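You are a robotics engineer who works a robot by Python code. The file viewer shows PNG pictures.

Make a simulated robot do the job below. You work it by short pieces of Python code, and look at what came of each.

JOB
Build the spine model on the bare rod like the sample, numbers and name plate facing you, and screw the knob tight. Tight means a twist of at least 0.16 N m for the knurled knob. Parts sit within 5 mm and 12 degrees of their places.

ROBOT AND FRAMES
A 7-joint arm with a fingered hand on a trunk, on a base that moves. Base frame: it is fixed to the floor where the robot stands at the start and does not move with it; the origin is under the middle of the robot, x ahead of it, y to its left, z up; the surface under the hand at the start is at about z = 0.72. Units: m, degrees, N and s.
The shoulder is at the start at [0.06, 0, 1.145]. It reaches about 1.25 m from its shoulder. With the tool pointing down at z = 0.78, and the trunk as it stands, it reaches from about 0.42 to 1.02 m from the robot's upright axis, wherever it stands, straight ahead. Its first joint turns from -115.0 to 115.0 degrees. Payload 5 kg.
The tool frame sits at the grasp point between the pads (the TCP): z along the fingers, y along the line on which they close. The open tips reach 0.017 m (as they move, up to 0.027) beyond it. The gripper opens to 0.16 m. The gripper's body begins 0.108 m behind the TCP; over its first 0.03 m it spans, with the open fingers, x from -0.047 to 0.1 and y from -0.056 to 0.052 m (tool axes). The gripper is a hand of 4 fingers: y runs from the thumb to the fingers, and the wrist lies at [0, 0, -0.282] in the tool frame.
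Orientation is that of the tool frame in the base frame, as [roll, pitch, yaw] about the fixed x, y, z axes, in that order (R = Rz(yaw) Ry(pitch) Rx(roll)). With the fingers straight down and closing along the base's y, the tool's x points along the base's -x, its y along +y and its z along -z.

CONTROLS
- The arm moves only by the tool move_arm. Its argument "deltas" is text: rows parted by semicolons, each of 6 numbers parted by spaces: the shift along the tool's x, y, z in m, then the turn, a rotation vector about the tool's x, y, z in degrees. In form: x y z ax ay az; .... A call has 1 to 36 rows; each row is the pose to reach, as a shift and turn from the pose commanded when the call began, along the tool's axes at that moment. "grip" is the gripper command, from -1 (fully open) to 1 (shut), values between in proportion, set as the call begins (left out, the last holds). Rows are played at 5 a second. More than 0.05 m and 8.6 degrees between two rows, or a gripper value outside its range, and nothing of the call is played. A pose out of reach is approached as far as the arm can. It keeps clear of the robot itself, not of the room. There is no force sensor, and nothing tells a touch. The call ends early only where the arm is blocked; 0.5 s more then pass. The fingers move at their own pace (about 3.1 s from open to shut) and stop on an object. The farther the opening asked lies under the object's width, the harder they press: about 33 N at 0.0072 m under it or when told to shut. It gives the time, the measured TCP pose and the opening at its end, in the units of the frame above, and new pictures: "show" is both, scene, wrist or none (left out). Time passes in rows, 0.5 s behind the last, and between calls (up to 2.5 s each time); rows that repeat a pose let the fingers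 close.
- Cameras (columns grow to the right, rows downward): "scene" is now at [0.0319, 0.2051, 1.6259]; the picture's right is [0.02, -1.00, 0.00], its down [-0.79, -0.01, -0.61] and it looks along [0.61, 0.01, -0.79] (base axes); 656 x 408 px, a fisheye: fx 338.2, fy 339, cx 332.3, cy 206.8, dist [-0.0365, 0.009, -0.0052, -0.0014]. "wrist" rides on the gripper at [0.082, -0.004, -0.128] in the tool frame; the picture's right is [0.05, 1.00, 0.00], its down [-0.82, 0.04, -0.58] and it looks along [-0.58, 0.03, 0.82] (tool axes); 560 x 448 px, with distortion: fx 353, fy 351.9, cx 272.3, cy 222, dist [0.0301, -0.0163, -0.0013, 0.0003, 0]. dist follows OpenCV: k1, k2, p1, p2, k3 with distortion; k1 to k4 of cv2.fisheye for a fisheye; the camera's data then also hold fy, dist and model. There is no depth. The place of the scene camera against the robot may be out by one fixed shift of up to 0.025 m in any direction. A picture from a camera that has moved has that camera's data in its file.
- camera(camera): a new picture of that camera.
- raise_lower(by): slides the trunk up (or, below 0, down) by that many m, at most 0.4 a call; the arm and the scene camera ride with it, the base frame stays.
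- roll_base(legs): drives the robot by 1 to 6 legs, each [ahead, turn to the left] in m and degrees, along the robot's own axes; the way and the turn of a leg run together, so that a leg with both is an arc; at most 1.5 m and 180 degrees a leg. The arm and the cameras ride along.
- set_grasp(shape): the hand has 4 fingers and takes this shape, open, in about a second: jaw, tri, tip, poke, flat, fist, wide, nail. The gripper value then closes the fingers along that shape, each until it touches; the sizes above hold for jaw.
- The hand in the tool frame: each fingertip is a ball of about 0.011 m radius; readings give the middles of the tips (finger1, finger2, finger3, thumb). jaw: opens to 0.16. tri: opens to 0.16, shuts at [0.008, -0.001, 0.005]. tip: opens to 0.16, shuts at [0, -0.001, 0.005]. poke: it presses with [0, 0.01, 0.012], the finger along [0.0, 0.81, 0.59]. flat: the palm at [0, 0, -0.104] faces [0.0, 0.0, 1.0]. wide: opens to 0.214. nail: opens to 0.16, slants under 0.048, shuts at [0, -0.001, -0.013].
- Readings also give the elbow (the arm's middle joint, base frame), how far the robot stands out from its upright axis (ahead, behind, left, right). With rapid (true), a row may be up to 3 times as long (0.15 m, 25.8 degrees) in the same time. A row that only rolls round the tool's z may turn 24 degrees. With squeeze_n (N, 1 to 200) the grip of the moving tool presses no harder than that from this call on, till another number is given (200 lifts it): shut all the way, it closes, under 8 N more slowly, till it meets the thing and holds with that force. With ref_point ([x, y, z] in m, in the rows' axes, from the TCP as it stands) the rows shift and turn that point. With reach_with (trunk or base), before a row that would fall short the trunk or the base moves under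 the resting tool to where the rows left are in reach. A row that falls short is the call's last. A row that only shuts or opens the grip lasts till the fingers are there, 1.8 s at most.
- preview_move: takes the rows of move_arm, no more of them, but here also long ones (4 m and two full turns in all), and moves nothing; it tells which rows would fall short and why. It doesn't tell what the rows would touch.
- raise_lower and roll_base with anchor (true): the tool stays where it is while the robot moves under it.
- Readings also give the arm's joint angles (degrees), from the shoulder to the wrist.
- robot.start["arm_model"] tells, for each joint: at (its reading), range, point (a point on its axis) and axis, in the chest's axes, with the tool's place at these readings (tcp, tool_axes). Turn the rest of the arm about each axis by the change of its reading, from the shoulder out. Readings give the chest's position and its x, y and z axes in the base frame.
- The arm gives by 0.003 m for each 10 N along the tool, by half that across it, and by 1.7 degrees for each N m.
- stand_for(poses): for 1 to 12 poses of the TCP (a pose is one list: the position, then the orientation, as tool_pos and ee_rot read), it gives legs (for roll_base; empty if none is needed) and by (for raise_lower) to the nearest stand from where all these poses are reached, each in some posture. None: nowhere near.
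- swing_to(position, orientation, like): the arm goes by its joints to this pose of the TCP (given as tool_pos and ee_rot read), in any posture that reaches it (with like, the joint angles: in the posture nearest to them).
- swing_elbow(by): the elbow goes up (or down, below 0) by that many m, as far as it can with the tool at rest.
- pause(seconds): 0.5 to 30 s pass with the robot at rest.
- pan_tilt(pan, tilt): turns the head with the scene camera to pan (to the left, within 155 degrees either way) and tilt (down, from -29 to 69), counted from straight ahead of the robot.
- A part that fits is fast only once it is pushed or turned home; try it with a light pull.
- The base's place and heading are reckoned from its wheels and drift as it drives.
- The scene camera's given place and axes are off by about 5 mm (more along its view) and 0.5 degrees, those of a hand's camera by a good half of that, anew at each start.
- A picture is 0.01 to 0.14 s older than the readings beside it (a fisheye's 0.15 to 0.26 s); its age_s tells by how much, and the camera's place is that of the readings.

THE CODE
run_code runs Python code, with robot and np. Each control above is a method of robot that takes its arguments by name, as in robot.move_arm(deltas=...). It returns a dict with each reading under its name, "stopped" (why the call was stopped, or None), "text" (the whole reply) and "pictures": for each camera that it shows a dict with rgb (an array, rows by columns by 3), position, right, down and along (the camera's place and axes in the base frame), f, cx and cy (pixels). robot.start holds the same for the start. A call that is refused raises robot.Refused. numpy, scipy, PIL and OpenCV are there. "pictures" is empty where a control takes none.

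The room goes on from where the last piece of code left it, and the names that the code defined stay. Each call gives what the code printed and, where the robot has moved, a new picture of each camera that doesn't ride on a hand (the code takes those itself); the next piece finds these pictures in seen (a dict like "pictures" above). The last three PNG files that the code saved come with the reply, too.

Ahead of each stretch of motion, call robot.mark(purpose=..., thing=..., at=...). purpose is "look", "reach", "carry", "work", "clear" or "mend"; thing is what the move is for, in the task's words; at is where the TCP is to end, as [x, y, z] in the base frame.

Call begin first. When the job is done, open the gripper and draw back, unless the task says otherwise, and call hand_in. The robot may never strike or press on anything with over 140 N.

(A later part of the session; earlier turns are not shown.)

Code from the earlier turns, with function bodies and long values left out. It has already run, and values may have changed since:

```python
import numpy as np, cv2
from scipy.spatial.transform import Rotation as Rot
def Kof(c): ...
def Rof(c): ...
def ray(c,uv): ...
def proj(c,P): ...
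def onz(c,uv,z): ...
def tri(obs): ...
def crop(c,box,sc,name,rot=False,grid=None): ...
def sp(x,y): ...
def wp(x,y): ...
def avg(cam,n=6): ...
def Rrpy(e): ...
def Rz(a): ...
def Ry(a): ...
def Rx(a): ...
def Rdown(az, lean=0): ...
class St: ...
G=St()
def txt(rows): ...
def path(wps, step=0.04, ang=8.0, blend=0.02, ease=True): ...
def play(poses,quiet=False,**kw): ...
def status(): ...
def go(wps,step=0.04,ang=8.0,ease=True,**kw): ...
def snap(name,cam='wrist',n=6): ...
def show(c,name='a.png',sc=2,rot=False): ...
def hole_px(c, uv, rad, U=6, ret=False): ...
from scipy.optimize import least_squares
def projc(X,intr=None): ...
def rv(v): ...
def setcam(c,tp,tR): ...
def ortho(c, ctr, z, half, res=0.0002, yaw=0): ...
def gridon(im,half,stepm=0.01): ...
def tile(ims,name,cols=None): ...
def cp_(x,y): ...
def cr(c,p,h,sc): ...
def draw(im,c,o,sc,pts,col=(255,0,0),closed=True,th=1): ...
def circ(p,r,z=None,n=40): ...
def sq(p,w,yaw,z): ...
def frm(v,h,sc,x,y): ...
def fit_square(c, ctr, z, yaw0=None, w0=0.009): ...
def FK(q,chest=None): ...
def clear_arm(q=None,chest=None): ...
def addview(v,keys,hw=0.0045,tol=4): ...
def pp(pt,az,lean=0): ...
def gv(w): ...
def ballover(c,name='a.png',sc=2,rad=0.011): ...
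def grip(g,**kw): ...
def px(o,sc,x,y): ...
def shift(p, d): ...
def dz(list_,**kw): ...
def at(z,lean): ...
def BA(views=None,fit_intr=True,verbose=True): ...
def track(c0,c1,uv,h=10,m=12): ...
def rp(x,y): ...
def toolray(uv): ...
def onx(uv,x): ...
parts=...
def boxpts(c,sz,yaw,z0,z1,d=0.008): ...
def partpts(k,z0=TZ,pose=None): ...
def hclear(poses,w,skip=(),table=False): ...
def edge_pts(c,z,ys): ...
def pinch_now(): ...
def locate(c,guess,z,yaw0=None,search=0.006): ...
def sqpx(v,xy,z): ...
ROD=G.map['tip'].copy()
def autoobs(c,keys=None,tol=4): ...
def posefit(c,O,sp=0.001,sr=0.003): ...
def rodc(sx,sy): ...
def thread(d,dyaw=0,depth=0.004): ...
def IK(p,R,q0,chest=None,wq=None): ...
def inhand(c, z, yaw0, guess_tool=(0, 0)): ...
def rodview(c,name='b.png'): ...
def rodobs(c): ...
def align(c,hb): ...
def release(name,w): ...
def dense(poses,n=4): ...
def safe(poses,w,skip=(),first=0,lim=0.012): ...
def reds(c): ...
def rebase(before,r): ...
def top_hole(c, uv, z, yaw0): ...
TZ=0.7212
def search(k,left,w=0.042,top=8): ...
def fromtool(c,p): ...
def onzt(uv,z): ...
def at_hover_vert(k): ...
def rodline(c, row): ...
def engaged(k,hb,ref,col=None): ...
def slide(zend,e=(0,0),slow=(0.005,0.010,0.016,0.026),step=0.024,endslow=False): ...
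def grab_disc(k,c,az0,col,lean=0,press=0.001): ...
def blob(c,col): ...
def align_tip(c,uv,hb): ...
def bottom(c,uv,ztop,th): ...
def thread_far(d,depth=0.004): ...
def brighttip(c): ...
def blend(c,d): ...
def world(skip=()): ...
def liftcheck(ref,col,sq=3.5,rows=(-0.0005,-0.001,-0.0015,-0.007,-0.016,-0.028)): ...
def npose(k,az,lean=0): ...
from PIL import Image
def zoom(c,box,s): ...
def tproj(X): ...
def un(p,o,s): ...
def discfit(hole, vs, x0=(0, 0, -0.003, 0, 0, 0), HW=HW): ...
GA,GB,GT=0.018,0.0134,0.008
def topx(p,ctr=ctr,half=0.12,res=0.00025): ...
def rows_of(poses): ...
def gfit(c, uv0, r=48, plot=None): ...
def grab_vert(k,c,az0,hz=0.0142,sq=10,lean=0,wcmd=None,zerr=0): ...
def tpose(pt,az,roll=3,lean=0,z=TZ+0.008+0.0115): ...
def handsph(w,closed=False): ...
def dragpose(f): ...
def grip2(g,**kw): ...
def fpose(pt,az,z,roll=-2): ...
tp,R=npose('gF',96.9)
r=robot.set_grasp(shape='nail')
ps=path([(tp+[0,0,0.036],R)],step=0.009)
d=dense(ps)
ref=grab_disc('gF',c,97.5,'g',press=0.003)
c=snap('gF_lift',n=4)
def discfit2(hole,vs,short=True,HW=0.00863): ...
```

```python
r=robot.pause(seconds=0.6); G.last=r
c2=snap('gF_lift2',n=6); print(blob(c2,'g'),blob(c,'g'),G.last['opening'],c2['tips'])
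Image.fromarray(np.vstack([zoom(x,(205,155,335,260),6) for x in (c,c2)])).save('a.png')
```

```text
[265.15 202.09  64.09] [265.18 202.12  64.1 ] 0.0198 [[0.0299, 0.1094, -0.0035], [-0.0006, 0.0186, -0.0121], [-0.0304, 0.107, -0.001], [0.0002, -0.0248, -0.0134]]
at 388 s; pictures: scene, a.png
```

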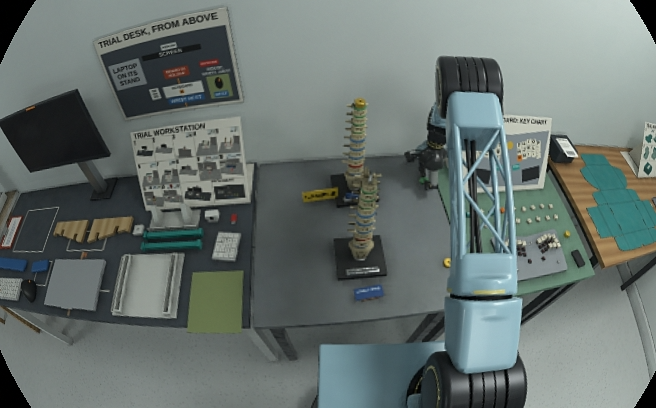

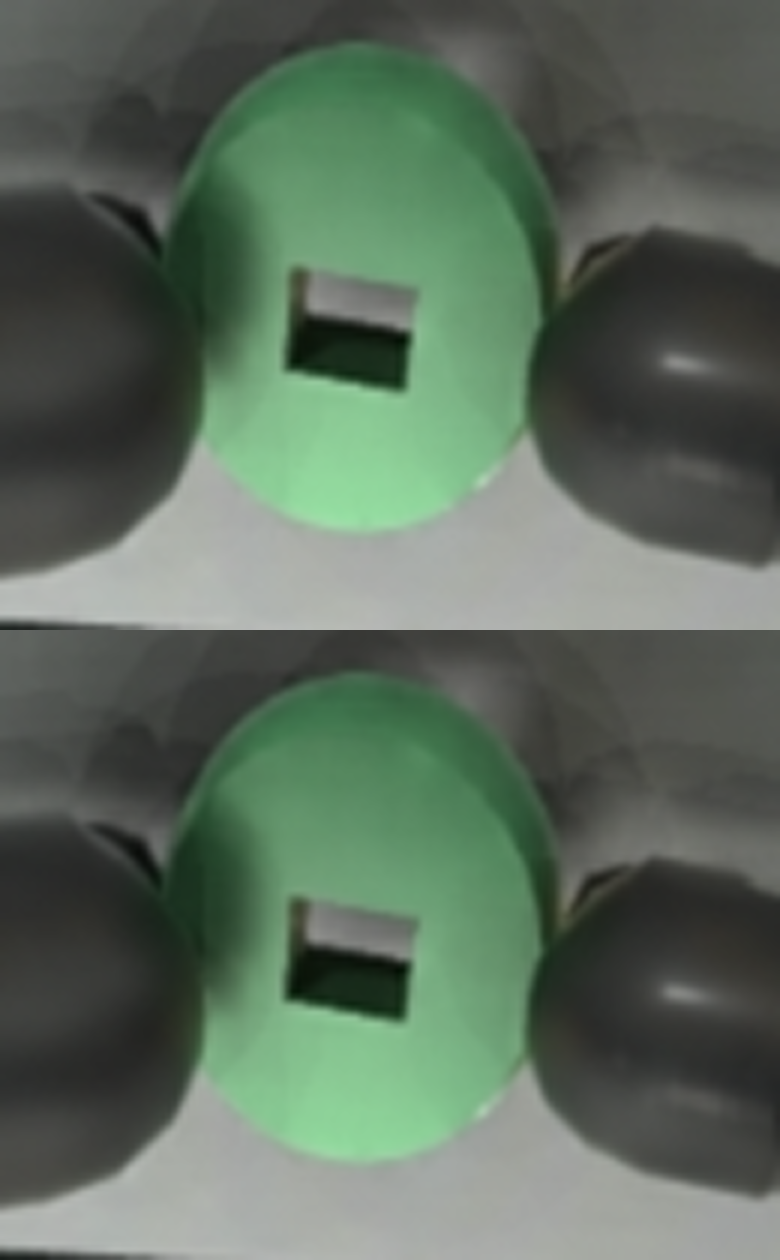

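```python
G.lift=c2
Rd=Rot.from_rotvec(np.radians([-7.5,1.0,3.0])).as_matrix()
R=Rdown(96.4,0)@Rd.T; hb=np.array([0.0008,-0.0025,0.002])
hv=ROD+[0,0,0.058]-R@hb; print(hv,R[:,2])
W=[(G.p+[-0.03,0.005,0.09],G.R),(np.array([0.76,0.06,1.06]),R),(np.array([0.655,0.16,1.17]),R),(hv,R)]
ps=safe(path(W,step=0.038),0.025,('gF',),first=1)
print(robot.preview_move(deltas=txt(rows_of(ps)))['text'][:60])
play(ps,squeeze_n=3)
G.left.discard('gF')
c=snap('gF_hov'); print(blob(c,'g'),G.last['opening']); crop(c,(205,155,335,260),6,'a.png'); o=rodview(c)
```

```text
[0.6006 0.2433 1.1621] [-0.1269 -0.0352 -0.9913]
clear [(0.026, 'wall'), (0.055, 'boardR'), (0.061, 'rod')] rows 19
every row is in reach
fingertips at the last pose, as now be
t 392.7 tcp [0.6027, 0.2431, 1.1614] err mm [ 2.1 -0.2 -0.7] deg [-0.09 -0.04 -0.16] open 0.0198 q [-25.0, 6.8, -10.2, 113.5, 1.1, 67.3, 4.9] elb [0.23, 0.1507, 1.6346] chest [0.0762, 0.1143, 1.1473]
[266.01 203.33  63.43] 0.0198
pred corners [[312. 440.]
 [335. 236.]]
at 393 s; pictures: scene, a.png, b.png
```

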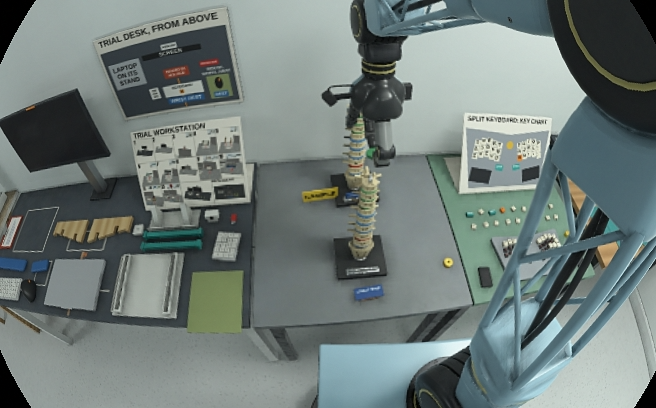

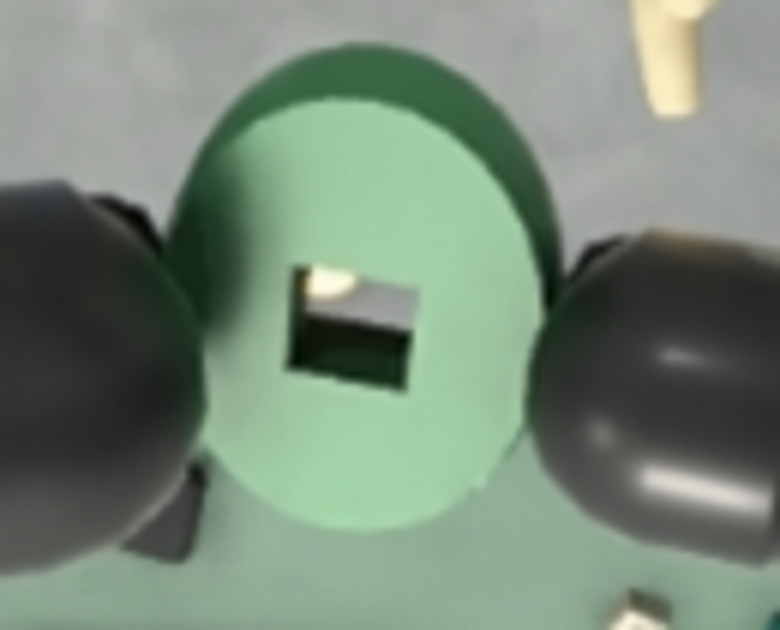

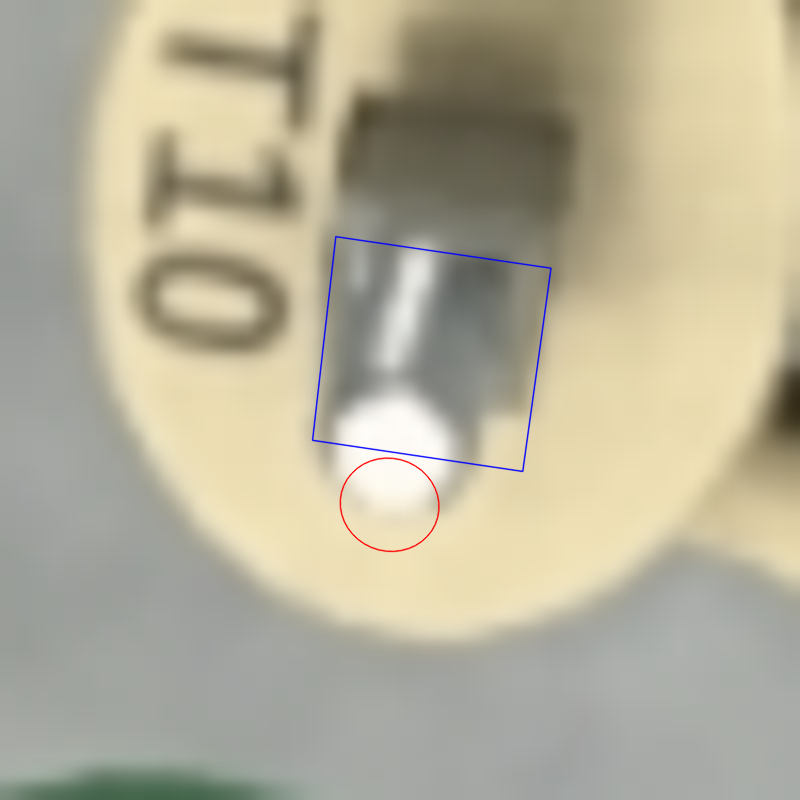

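```python
top,Rd2=discfit2(un([[291,266],[418,288],[406,392],[285,370]],(205,155),6),un([[0,43],[0,97],[0,532]],(205,155),6)[:,1])
print(gfit(G.pics['gF_pre'],(266,206)),gfit(G.pics['gH_pre'],(270,206)))
uv=(np.array([393,452])+.5)/16-.5+o
hb=np.array([0.0007,-0.0024,0.0022])
d=align_tip(c,uv,hb); print(blend(c,d)); show(c,'a.png')
```

```text
top [ 0.9 -3.7 -6.3] rot [-9.7  0.8  2.5] bottom [ 1.  -2.4  1.6] res [ 0.2  0.2 -0.1  0.1 -0.1 -0.2 -0.  -0.  -0.1 -0.   0.  -0.3]
[266.34 206.17  67.66  82.05   3.27] [270.58 206.12  66.37  80.68   3.21]
pose err mm [ 0.31 -1.86  0.15] deg [-0.01 -0.    0.  ] {'tip': 0.0}
to tip [-0.0004  0.0019 -0.0579]
[-0.0001  0.0011 -0.0579]
at 393 s; pictures: a.png
```

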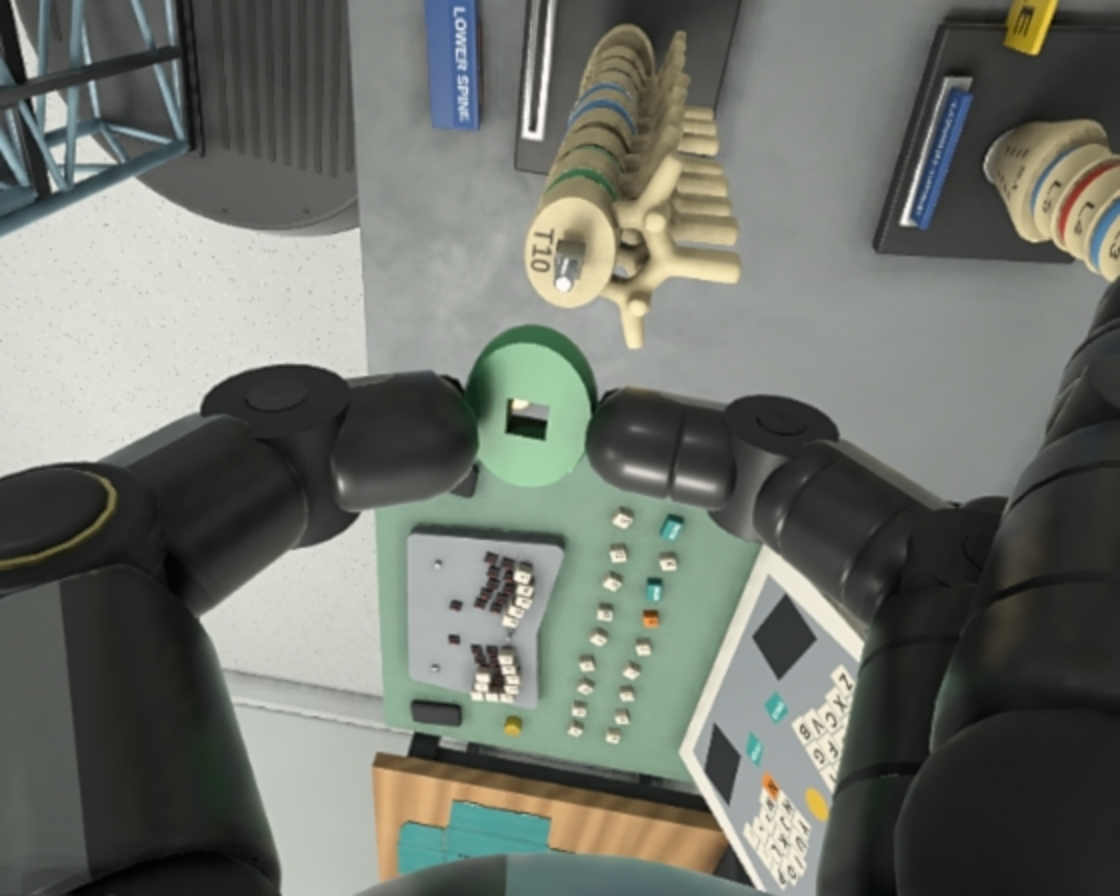

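```python
G.ref=c; d=np.array([-0.0005,0.0014,-0.0579])
thread(d,depth=0.007)
c=snap('gF_eng',n=4); print(blob(c,'g'),blob(G.ref,'g'),G.last['opening']); crop(c,(190,120,350,260),6,'a.png')
```

```text
t 393.9 tcp [0.6016, 0.2439, 1.0963] err mm [ 1.5 -0.8 -0.9] deg [-0.11  0.06 -0.16] open 0.0198 q [-24.5, 10.7, -9.8, 117.9, 1.9, 59.3, 4.3] elb [0.2577, 0.1633, 1.6279] chest [0.0762, 0.1142, 1.1473]
[265.54 202.9   63.13] [266.01 203.33  63.43] 0.0198
at 394 s; pictures: scene, a.png
```

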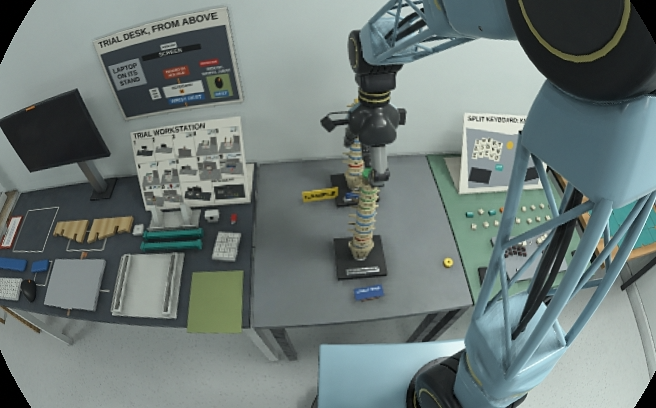

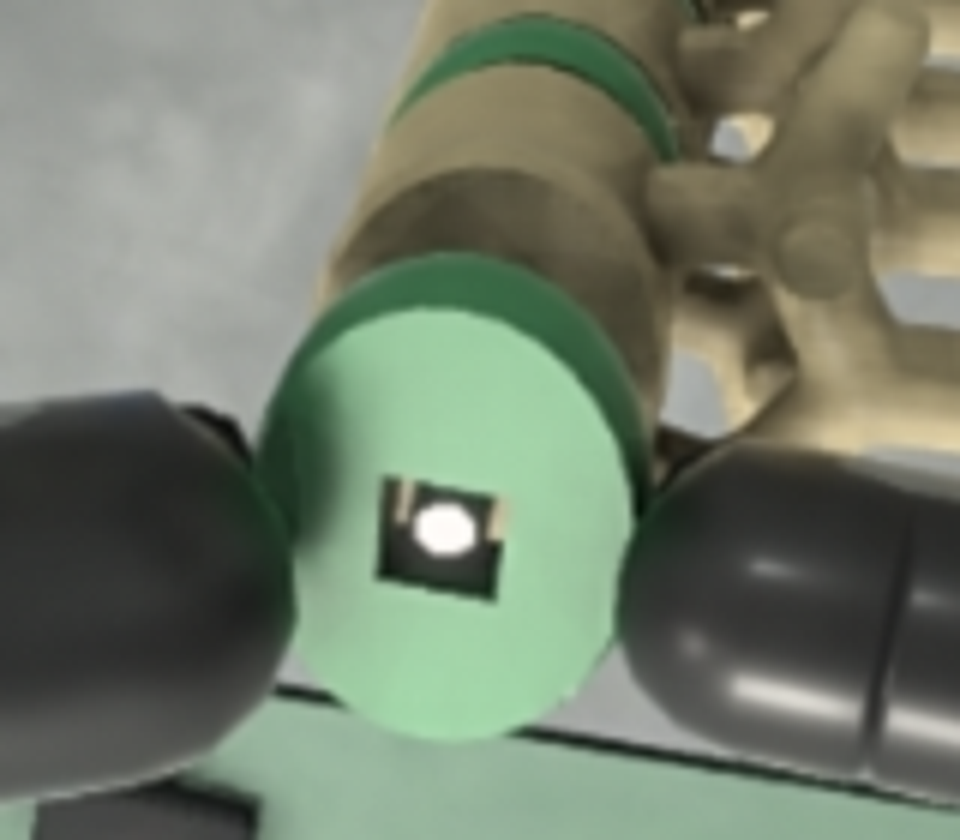

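```python
play([(G.p+[0,0.0004,-z],G.R) for z in (0.003,0.006,0.0085,0.0102)])
c=snap('gF_dn',n=4); print(blob(c,'g'),G.last['opening']); crop(c,(190,120,350,260),6,'a.png')
```

```text
t 395.2 tcp [0.6014, 0.2454, 1.0881] err mm [1.3 0.3 1.1] deg [-0.01  0.08 -0.16] open 0.0199 q [-24.4, 11.3, -9.7, 118.5, 2.1, 58.0, 4.2] elb [0.2642, 0.168, 1.6271] chest [0.0761, 0.1141, 1.1473]
[265.66 204.34  64.16] 0.0199
at 395 s; pictures: scene, a.png
```

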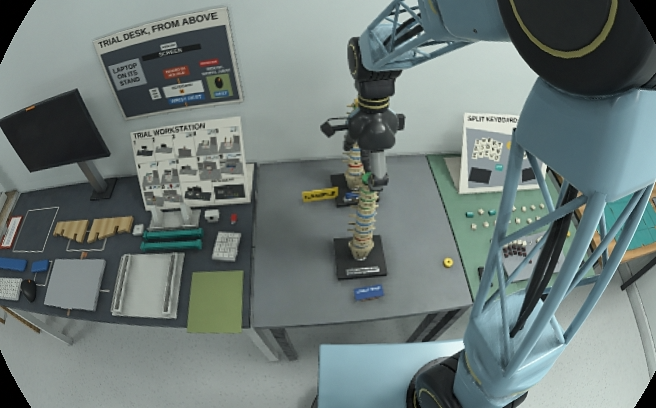

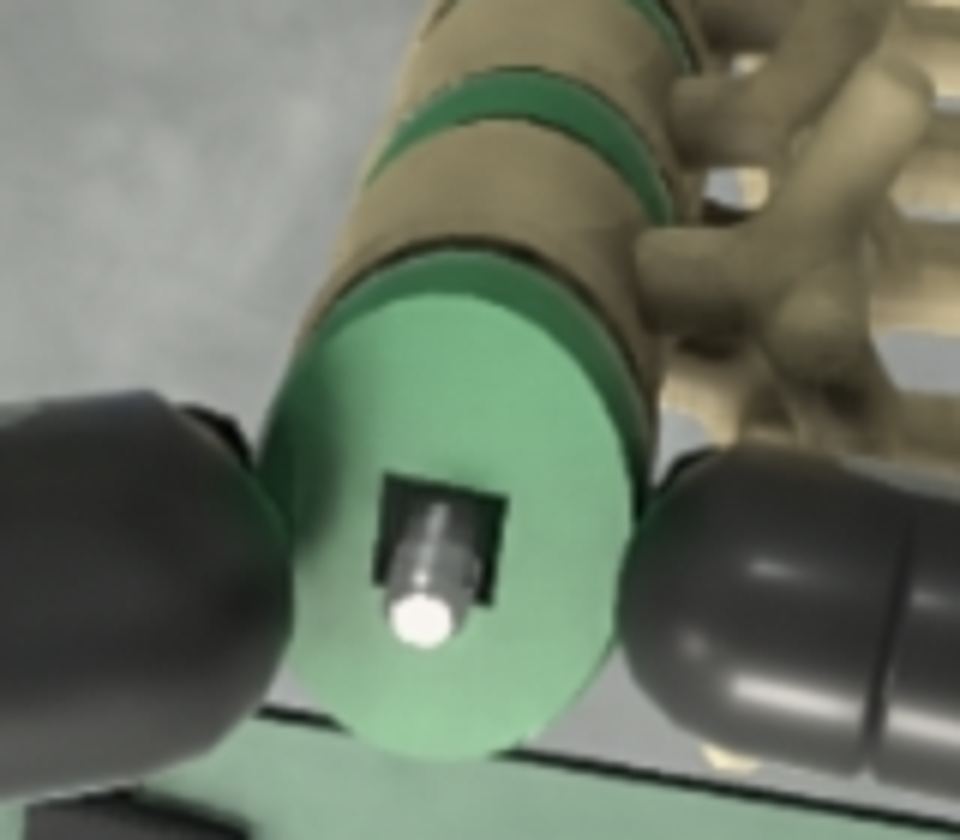

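```python
robot.mark(purpose='clear',thing='green disc',at=G.p.round(4).tolist())
play([(G.p+[0,0,z],G.R) for z in (0,0,0.001,0.002)],grip=gv(0.046),squeeze_n=10)
c=snap('gF_rel',n=6); print(c['tips']); crop(c,(190,120,350,260),6,'a.png'); show(c,'b.png')
```

```text
t 397.2 tcp [0.6018, 0.2455, 1.0897] err mm [1.7 0.4 0.7] deg [-0.01  0.08 -0.16] open 0.0474 q [-24.5, 11.3, -9.7, 118.4, 2.1, 58.1, 4.3] elb [0.2648, 0.1617, 1.6254] chest [0.0762, 0.1142, 1.1473]
[[0.0302, 0.1252, -0.0155], [0.0003, 0.0333, -0.0121], [-0.0301, 0.1254, -0.0144], [0.0001, -0.0357, -0.0146]]
at 397 s; pictures: scene, a.png, b.png
```

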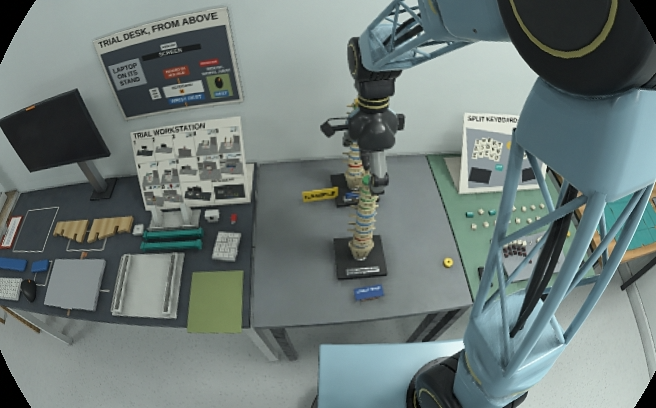

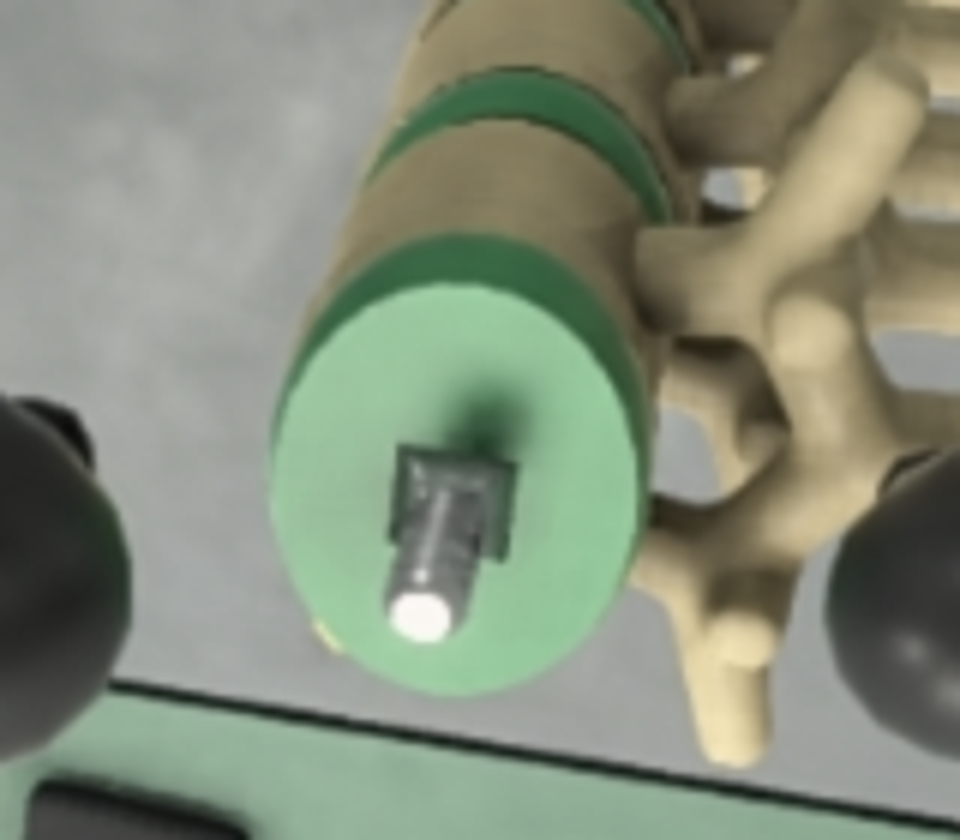

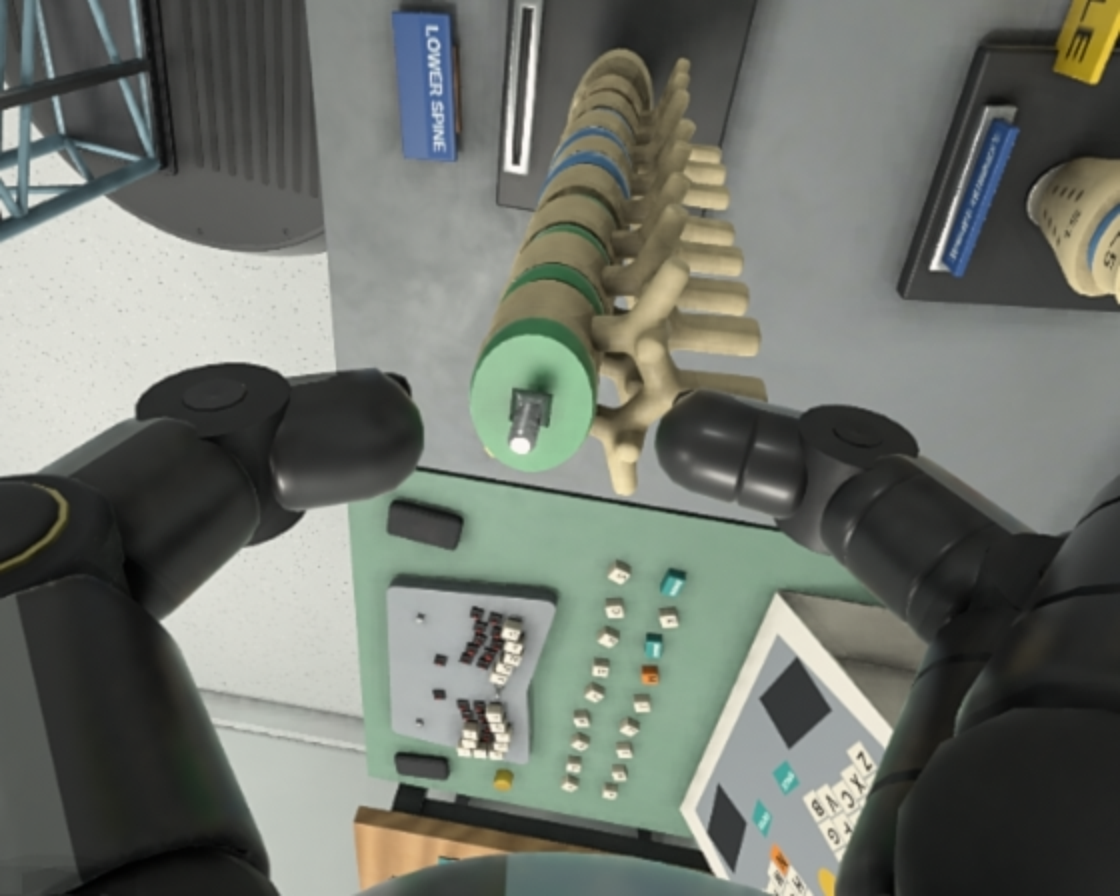

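```python
G.stack=1.0895; G.nail=False
ims=[]
for k,cen in (('l1b',(21,71)),('T12_rel',(496,122)),('T10_rel',(468,117)),('gL_hov',(242,394)),('T11_hov',(252,391)),('gH_rel',(234,236))):
    x,y=cen; x=max(x,24); ims.append(zoom(G.pics[k],(x-24,y-24,x+24,y+24),8))
tile(ims,'a.png',3)
kb=G.map['knob']
for az in (96,150,186,220):
    for dzc in (0,-0.1,-0.2):
        p,R=pp([kb[0],kb[1],TZ+0.012],az,0); ch=np.array(G.last['chest position'])+[0,0,dzc]
        q,e=IK(p,R,[19,45,0,120,0,15,96-az-30],ch); print(az,dzc,q.round(),round(e,1))
    print(hclear([(p,R)],0.046,('knob',)))
```

```text
96 0 [ 19.  44.  -0. 130.   0.   5. -25.] 0.0
96 -0.1 [ 19.  31.  -0. 133.  -0.  16. -25.] 0.0
96 -0.2 [ 19.  19.  -0. 132.  -0.  29. -25.] 0.0
[(0.153, 'base'), (0.154, 'stack'), (0.167, 'boardR')]
150 0 [ 19.  44.  -0. 130.   0.   5. -79.] 0.0
150 -0.1 [ 19.  31.  -0. 133.  -0.  16. -79.] 0.0
150 -0.2 [ 19.  19.  -0. 132.  -0.  29. -79.] 0.0
[(0.074, 'base'), (0.125, 'stack'), (0.128, 'plate')]
186 0 [  19.   44.   -0.  130.    0.    5. -115.] 0.0
186 -0.1 [  19.   31.   -0.  133.   -0.   16. -115.] 0.0
186 -0.2 [  19.   19.   -0.  132.   -0.   29. -115.] 0.0
[(0.068, 'base'), (0.09, 'plate'), (0.12, 'stack')]
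220 0 [  19.   44.   -0.  130.    0.    5. -149.] 0.0
220 -0.1 [  19.   31.   -0.  133.   -0.   16. -149.] 0.0
220 -0.2 [  19.   19.   -0.  132.   -0.   29. -149.] 0.0
[(0.076, 'base'), (0.093, 'plate'), (0.15, 'stack')]
at 397 s; pictures: a.png
```

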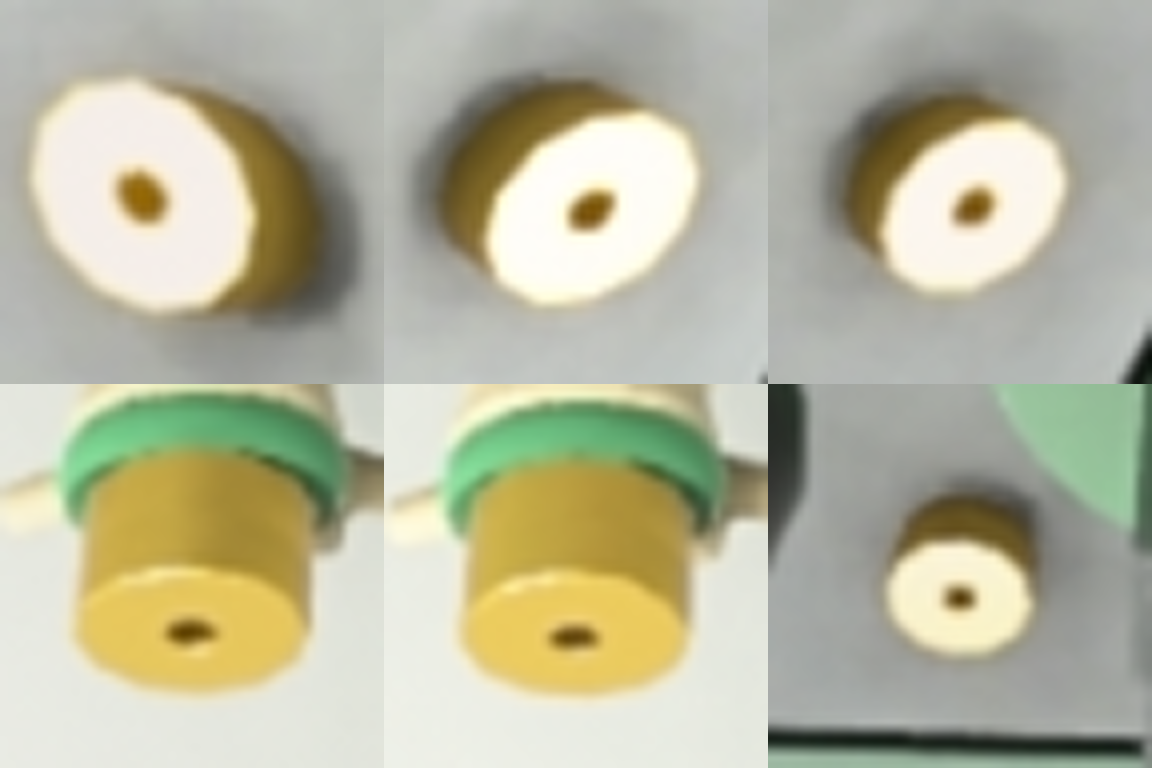

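```python
robot.mark(purpose='clear',thing='green disc',at=(G.p+[0,0,0.045]).round(4).tolist())
dz([-0.008,-0.025,-0.04,-0.045],grip=gv(0.09))
tp,R=pp([kb[0],kb[1],TZ+0.0128],150,0)
robot.mark(purpose='reach',thing='knob',at=tp.round(4).tolist())
W=[(G.p+[0,-0.03,0.02],G.R),(np.array([0.585,0.04,1.11]),Rdown(125)),(tp+[0,0,0.24],R),(tp+[0,0,0.165],R)]
ps=path(W,step=0.045); d=dense(ps); print(hclear(d,0.16,('knob',)),len(ps))
pv=robot.preview_move(deltas=txt(rows_of(ps)))['text']; print(pv[:60]); assert 'every row' in pv
r=robot.set_grasp(shape='tip'); G.last=r
play(ps,grip=gv(0.046))
before=G.last
r=robot.raise_lower(by=-0.125); print(r['text'][:300]); print(np.array(r['tool_pos'])-before['tool_pos'],np.array(r['chest position'])-before['chest position'])
```

```text
t 398.4 tcp [0.6018, 0.2454, 1.1353] err mm [1.7 0.3 1.3] deg [ 0.   -0.02 -0.16] open 0.0883 q [-24.5, 8.4, -9.5, 115.4, 1.5, 63.8, 4.9] elb [0.2426, 0.1553, 1.6364] chest [0.0762, 0.1142, 1.1473]
[(0.041, 'stack'), (0.082, 'rod'), (0.115, 'sample')] 12
every row is in reach
fingertips at the last pose, as now be
t 402.2 tcp [0.5757, -0.0386, 0.9064] err mm [-0.4 -0.4  2.4] deg [ 0.19  0.12 -0.1 ] open 0.0422 q [5.7, 23.9, -15.2, 132.3, 14.6, 25.5, -92.8] elb [0.3728, 0.0761, 1.5851] chest [0.0762, 0.1142, 1.1477]
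time: 404.1
tool_pos: [0.5755, -0.0379, 0.7814]
ee_rot: [179.9, -0.2, 149.9]
opening: 0.0454
shape: tip
fingertips: [[0.0302, 0.1224, -0.0112], [0.0008, 0.0328, 0.0052], [-0.0302, 0.1253, -0.0147], [-0.0004, -0.0346, 0.004]]
joint angles: [4.7, 23.7, -16.3, 132.3, 15.4, 25.8, -93.5]
elbow: [0.3744, 
[-0.0002  0.0007 -0.125 ] [-0.0005 -0.0005 -0.1262]
at 404 s; pictures: scene
```

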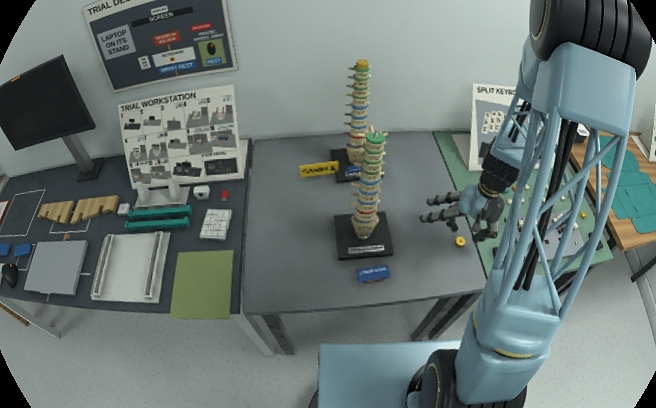

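```python
G.p=G.p+[0,0,-0.125]; G.last=r; status()
c=snap('K_h'); ballover(c); setcam(c,c['cp'],c['cR']); u=proj(c,kb)[0]; print(u)
crop(c,(225,115,315,205),10,'b.png')
```

```text
t 404.1 tcp [0.5755, -0.0379, 0.7814] err mm [-0.6  0.3  2.4] deg [ 0.19  0.12 -0.1 ] open 0.0454 q [4.7, 23.7, -16.3, 132.3, 15.4, 25.8, -93.5] elb [0.3744, 0.0825, 1.4606] chest [0.0757, 0.1137, 1.0215]
[271.7003 161.216 ]
at 404 s; pictures: a.png, b.png
```

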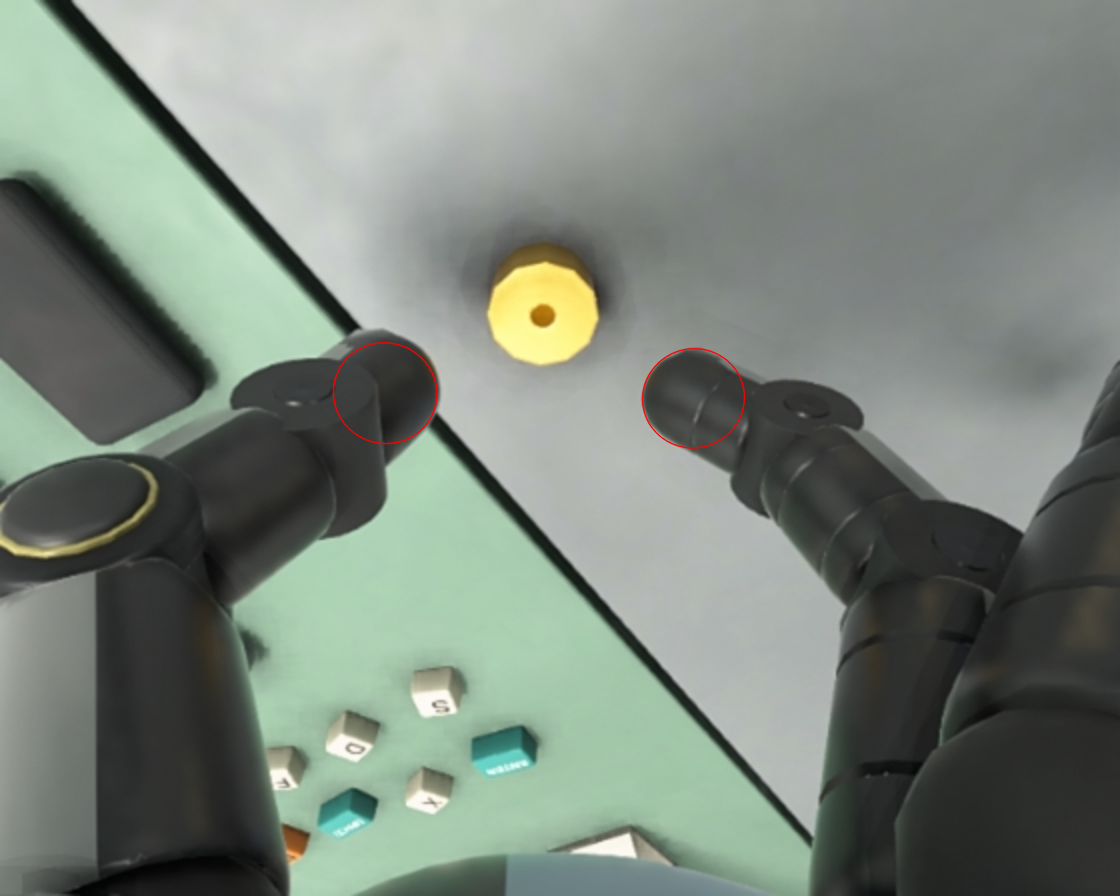

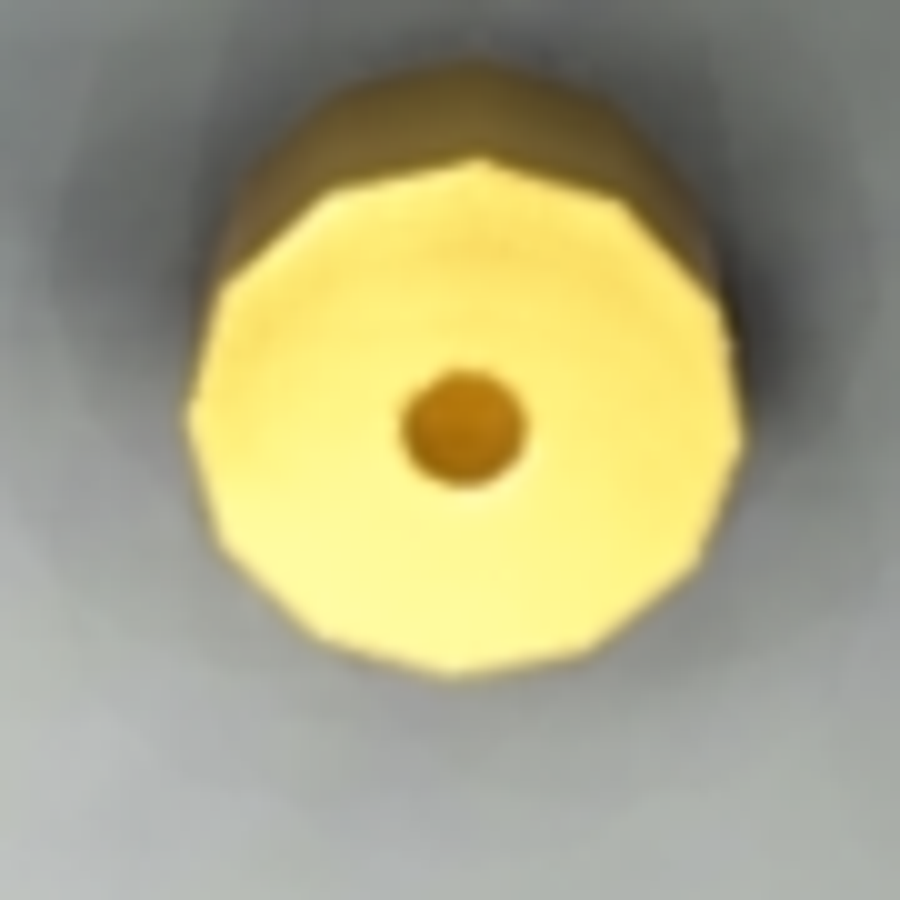

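```python
V=un([[482,158],[620,204],[718,308],[743,437],[700,562],[590,652],[453,677],[320,638],[222,545],[187,415],[224,292],[332,194]],(225,115),10)
for ze in (0,0.002):
  for zt in (0.7372,0.7392):
    Pv=onz(c,V,zt-ze); cen=Pv.mean(0); rad=np.linalg.norm(Pv-cen,axis=1); ang=np.degrees(np.arctan2(*(Pv-cen)[:,[1,0]].T))
    a0=np.degrees(np.angle(np.exp(1j*np.radians(ang*12)).mean()))/12
    # height from the front bottom corner
    hs=np.linspace(0.012,0.022,101); vv=proj(c,Pv[0]-np.c_[0*hs,0*hs,hs])[:,1]; H=hs[np.argmin(abs(vv-un([478,58],(225,115),10)[1]))]
    hw=np.linalg.norm(np.diff(onz(c,un([[401,429],[528,429]],(225,115),10),zt-ze),axis=0))
    print(ze,zt,cen,rad.mean().round(5),rad.std().round(5),'corner az',a0.round(1),'H',H.round(4),'hole',hw.round(4))
```

```text
0 0.7372 [ 0.5742 -0.0375  0.7372] 0.0146 0.0001 corner az 0.3 H 0.0144 hole 0.0066
0 0.7392 [ 0.5734 -0.0371  0.7392] 0.01443 0.0001 corner az 0.3 H 0.0142 hole 0.0066
0.002 0.7372 [ 0.575  -0.0379  0.7352] 0.01477 0.0001 corner az 0.3 H 0.0145 hole 0.0067
0.002 0.7392 [ 0.5742 -0.0375  0.7372] 0.0146 0.0001 corner az 0.3 H 0.0144 hole 0.0066
at 404 s; pictures: none, as the robot has not moved
```

```python
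KR,KH=0.01487,0.0148
R=Rdown(165.3); p=np.array([0.5754,-0.0381,TZ+0.0154])+R[:,1]*0.0015
go([(p,R)],step=0.018,ang=6)
def kfit(c,guess=(0,-0.0015,0.002),plot=None):
    # the knob's top face in the tool frame, from the bright top's outline
    u=tproj(guess)[0]; x0,y0=int(u[0])-50,int(u[1])-50; im=zoom(c,(x0,y0,x0+100,y0+100),8).copy()
    if plot: Image.fromarray(im).save(plot)
    return (x0,y0)
c=snap('K_pre'); ballover(c); o=kfit(c,plot='b.png'); print(o,c['tips'],tproj([0,-0.0015,0.0024]))
```

```text
t 405.6 tcp [0.5749, -0.0358, 0.7401] err mm [-0.9  0.8  3.5] deg [0.03 0.1  0.1 ] open 0.0454 q [10.6, 28.4, -9.3, 132.6, 13.1, 19.9, -106.4] elb [0.4051, 0.0556, 1.4386] chest [0.0755, 0.1136, 1.0219]
(218, 151) [[0.0302, 0.1224, -0.0112], [0.0008, 0.0328, 0.0052], [-0.0302, 0.1253, -0.0147], [-0.0004, -0.0346, 0.004]] [[268.2976 200.5538]]
at 406 s; pictures: scene, a.png, b.png
```

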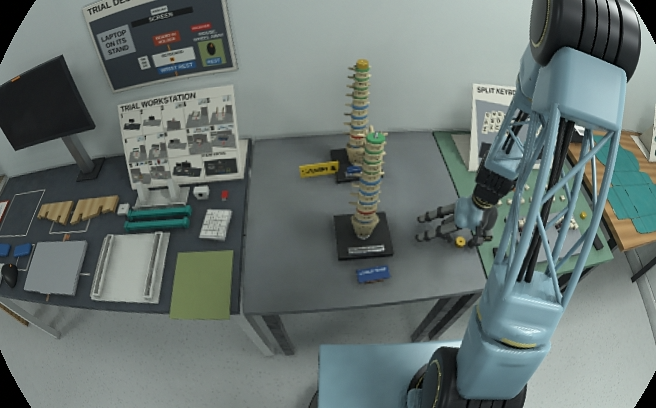

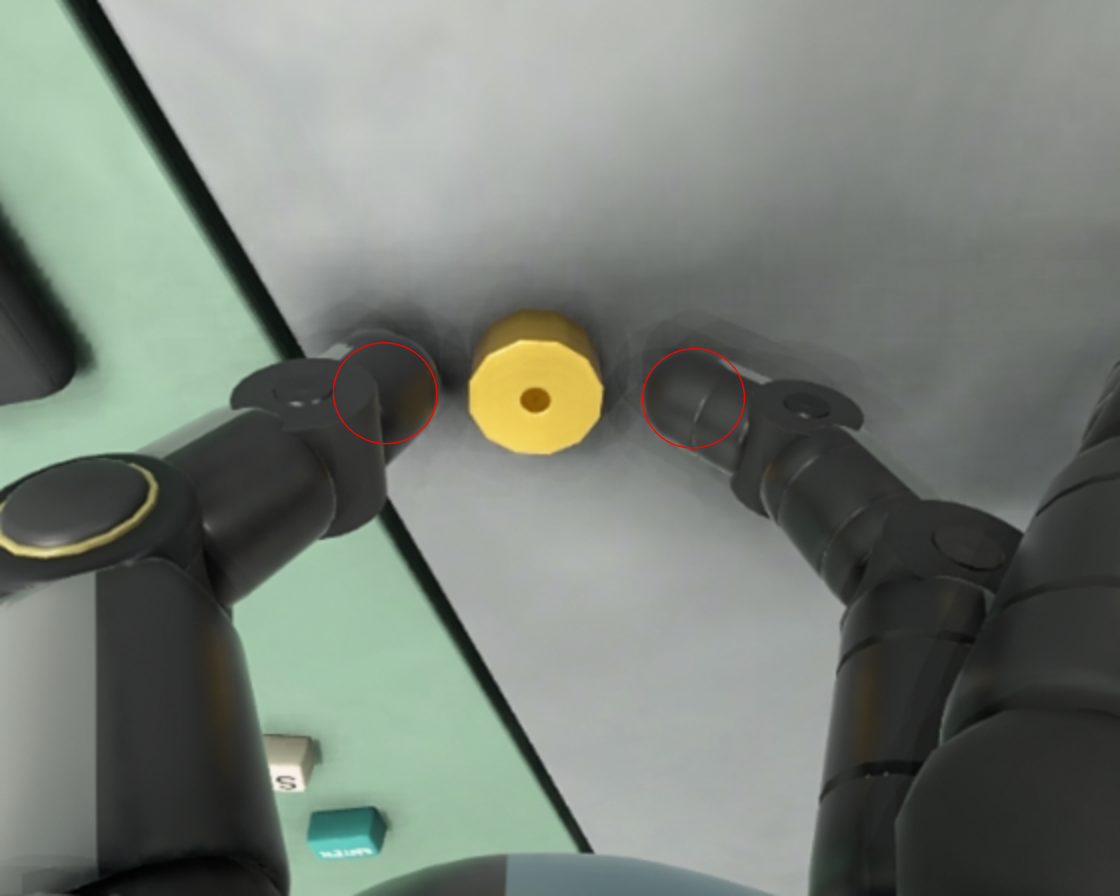

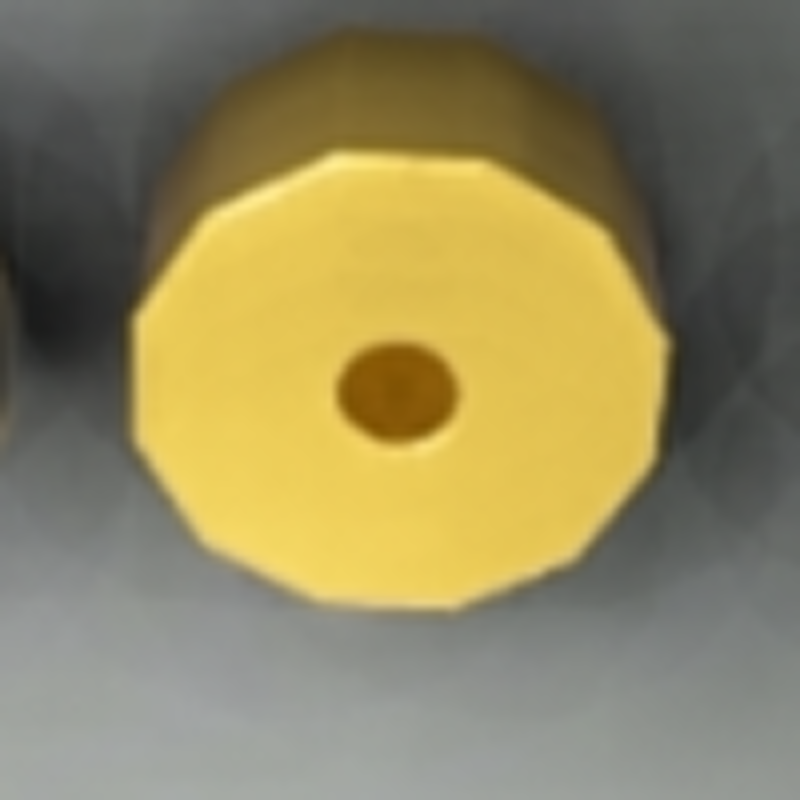

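```python
V2=un([[337,151],[488,159],[608,232],[669,344],[655,461],[577,558],[456,609],[313,601],[202,541],[135,438],[134,316],[208,213]],o,8)
B2=un([[347,29],[487,37]],o,8)
def kpose(V,B=None,KR=0.01487,free=False,a0=-15):
    def model(x):
        R=Rot.from_rotvec(np.radians([x[4],x[5],0])).as_matrix(); a=np.radians(x[3]+30*np.arange(12))
        q=np.c_[KR*np.cos(a),KR*np.sin(a),0*a]
        return tproj(x[:3]+q@R.T),tproj(x[:3]+(q+[0,0,x[6]])@R.T)
    def res(x):
        T,Bo=model(x); r=[(T-V).ravel(),x[4:6]/(10 if free else 0.1)]
        r.append((Bo[:len(B)]-B).ravel() if B is not None else [(x[6]-KH)*1000])
        return np.concatenate(r)
    s=least_squares(res,np.array([0,0,0.003,a0,0,0,KH]),x_scale=[.001]*3+[1,1,1,.001])
    print('top',(s.x[:3]*1000).round(2),'yaw',s.x[3].round(1),'tilt',s.x[4:6].round(1),'H',round(s.x[6]*1000,1),'rms',np.sqrt((s.fun**2).mean()).round(2)); return s.x
for kr in (0.0146,0.01487,0.015):
    a=kpose(V,un([[478,58]],(225,115),10),kr,a0=0); b=kpose(V2,B2,kr); print('dz',(a[2]-b[2]).round(4))
```

```text
top [ 1.98 -0.39 41.85] yaw -0.3 tilt [ 0. -0.] H 14.7 rms 0.21
top [ 1.9  -1.94  0.13] yaw -14.4 tilt [-0.  0.] H 14.5 rms 0.21
dz 0.0417
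top [ 0.51 -0.32 44.99] yaw -0.3 tilt [ 0. -0.] H 14.9 rms 0.21
top [ 0.43 -1.9   2.51] yaw -14.4 tilt [-0.  0.] H 14.8 rms 0.21
dz 0.0425
top [-0.2  -0.29 46.51] yaw -0.3 tilt [ 0. -0.] H 15.1 rms 0.21
top [-0.28 -1.88  3.65] yaw -14.4 tilt [-0.  0.] H 14.9 rms 0.21
dz 0.0429
at 406 s; pictures: none, as the robot has not moved
```

```python
p1=G.p+[0,0,-0.0012]+G.R[:,0]*0.0004
play([(p1,G.R)]*6,grip=gv(0.023),squeeze_n=10)
ref=snap('K_held'); print(ref['tips'])
robot.mark(purpose='carry',thing='knob',at=[0.598,0.2435,1.12])
dz([-0.003,-0.009,-0.018])
c=snap('K_lift'); print(c['tips'],track(ref,c,(267,200),14))
Image.fromarray(np.hstack([zoom(x,(218,151,318,251),8) for x in (ref,c)])).save('a.png')
```

```text
t 407.3 tcp [0.5757, -0.0368, 0.7392] err mm [ 0.3 -0.3  3.8] deg [-0.17  0.15 -0.2 ] open 0.0262 q [10.5, 28.4, -9.4, 132.7, 13.0, 19.7, -106.3] elb [0.4018, 0.0578, 1.4417] chest [0.0756, 0.1136, 1.0219]
[[0.03, 0.1048, -0.0011], [0.0001, 0.0209, 0.0046], [-0.0297, 0.1054, -0.0009], [-0.0006, -0.0248, 0.0042]]
t 408.4 tcp [0.576, -0.0378, 0.7556] err mm [ 0.6 -1.3  2.2] deg [-0.07  0.12 -0.2 ] open 0.0256 q [10.1, 26.3, -10.1, 132.7, 12.1, 21.9, -105.7] elb [0.39, 0.0625, 1.4504] chest [0.0759, 0.1136, 1.0218]
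[[0.0295, 0.0947, 0.0048], [0.0007, 0.0209, 0.0066], [-0.0304, 0.0942, 0.0043], [-0.0006, -0.0248, 0.0042]] (array([ 0.85, -0.12]), 0.996)
at 408 s; pictures: scene, a.png
```

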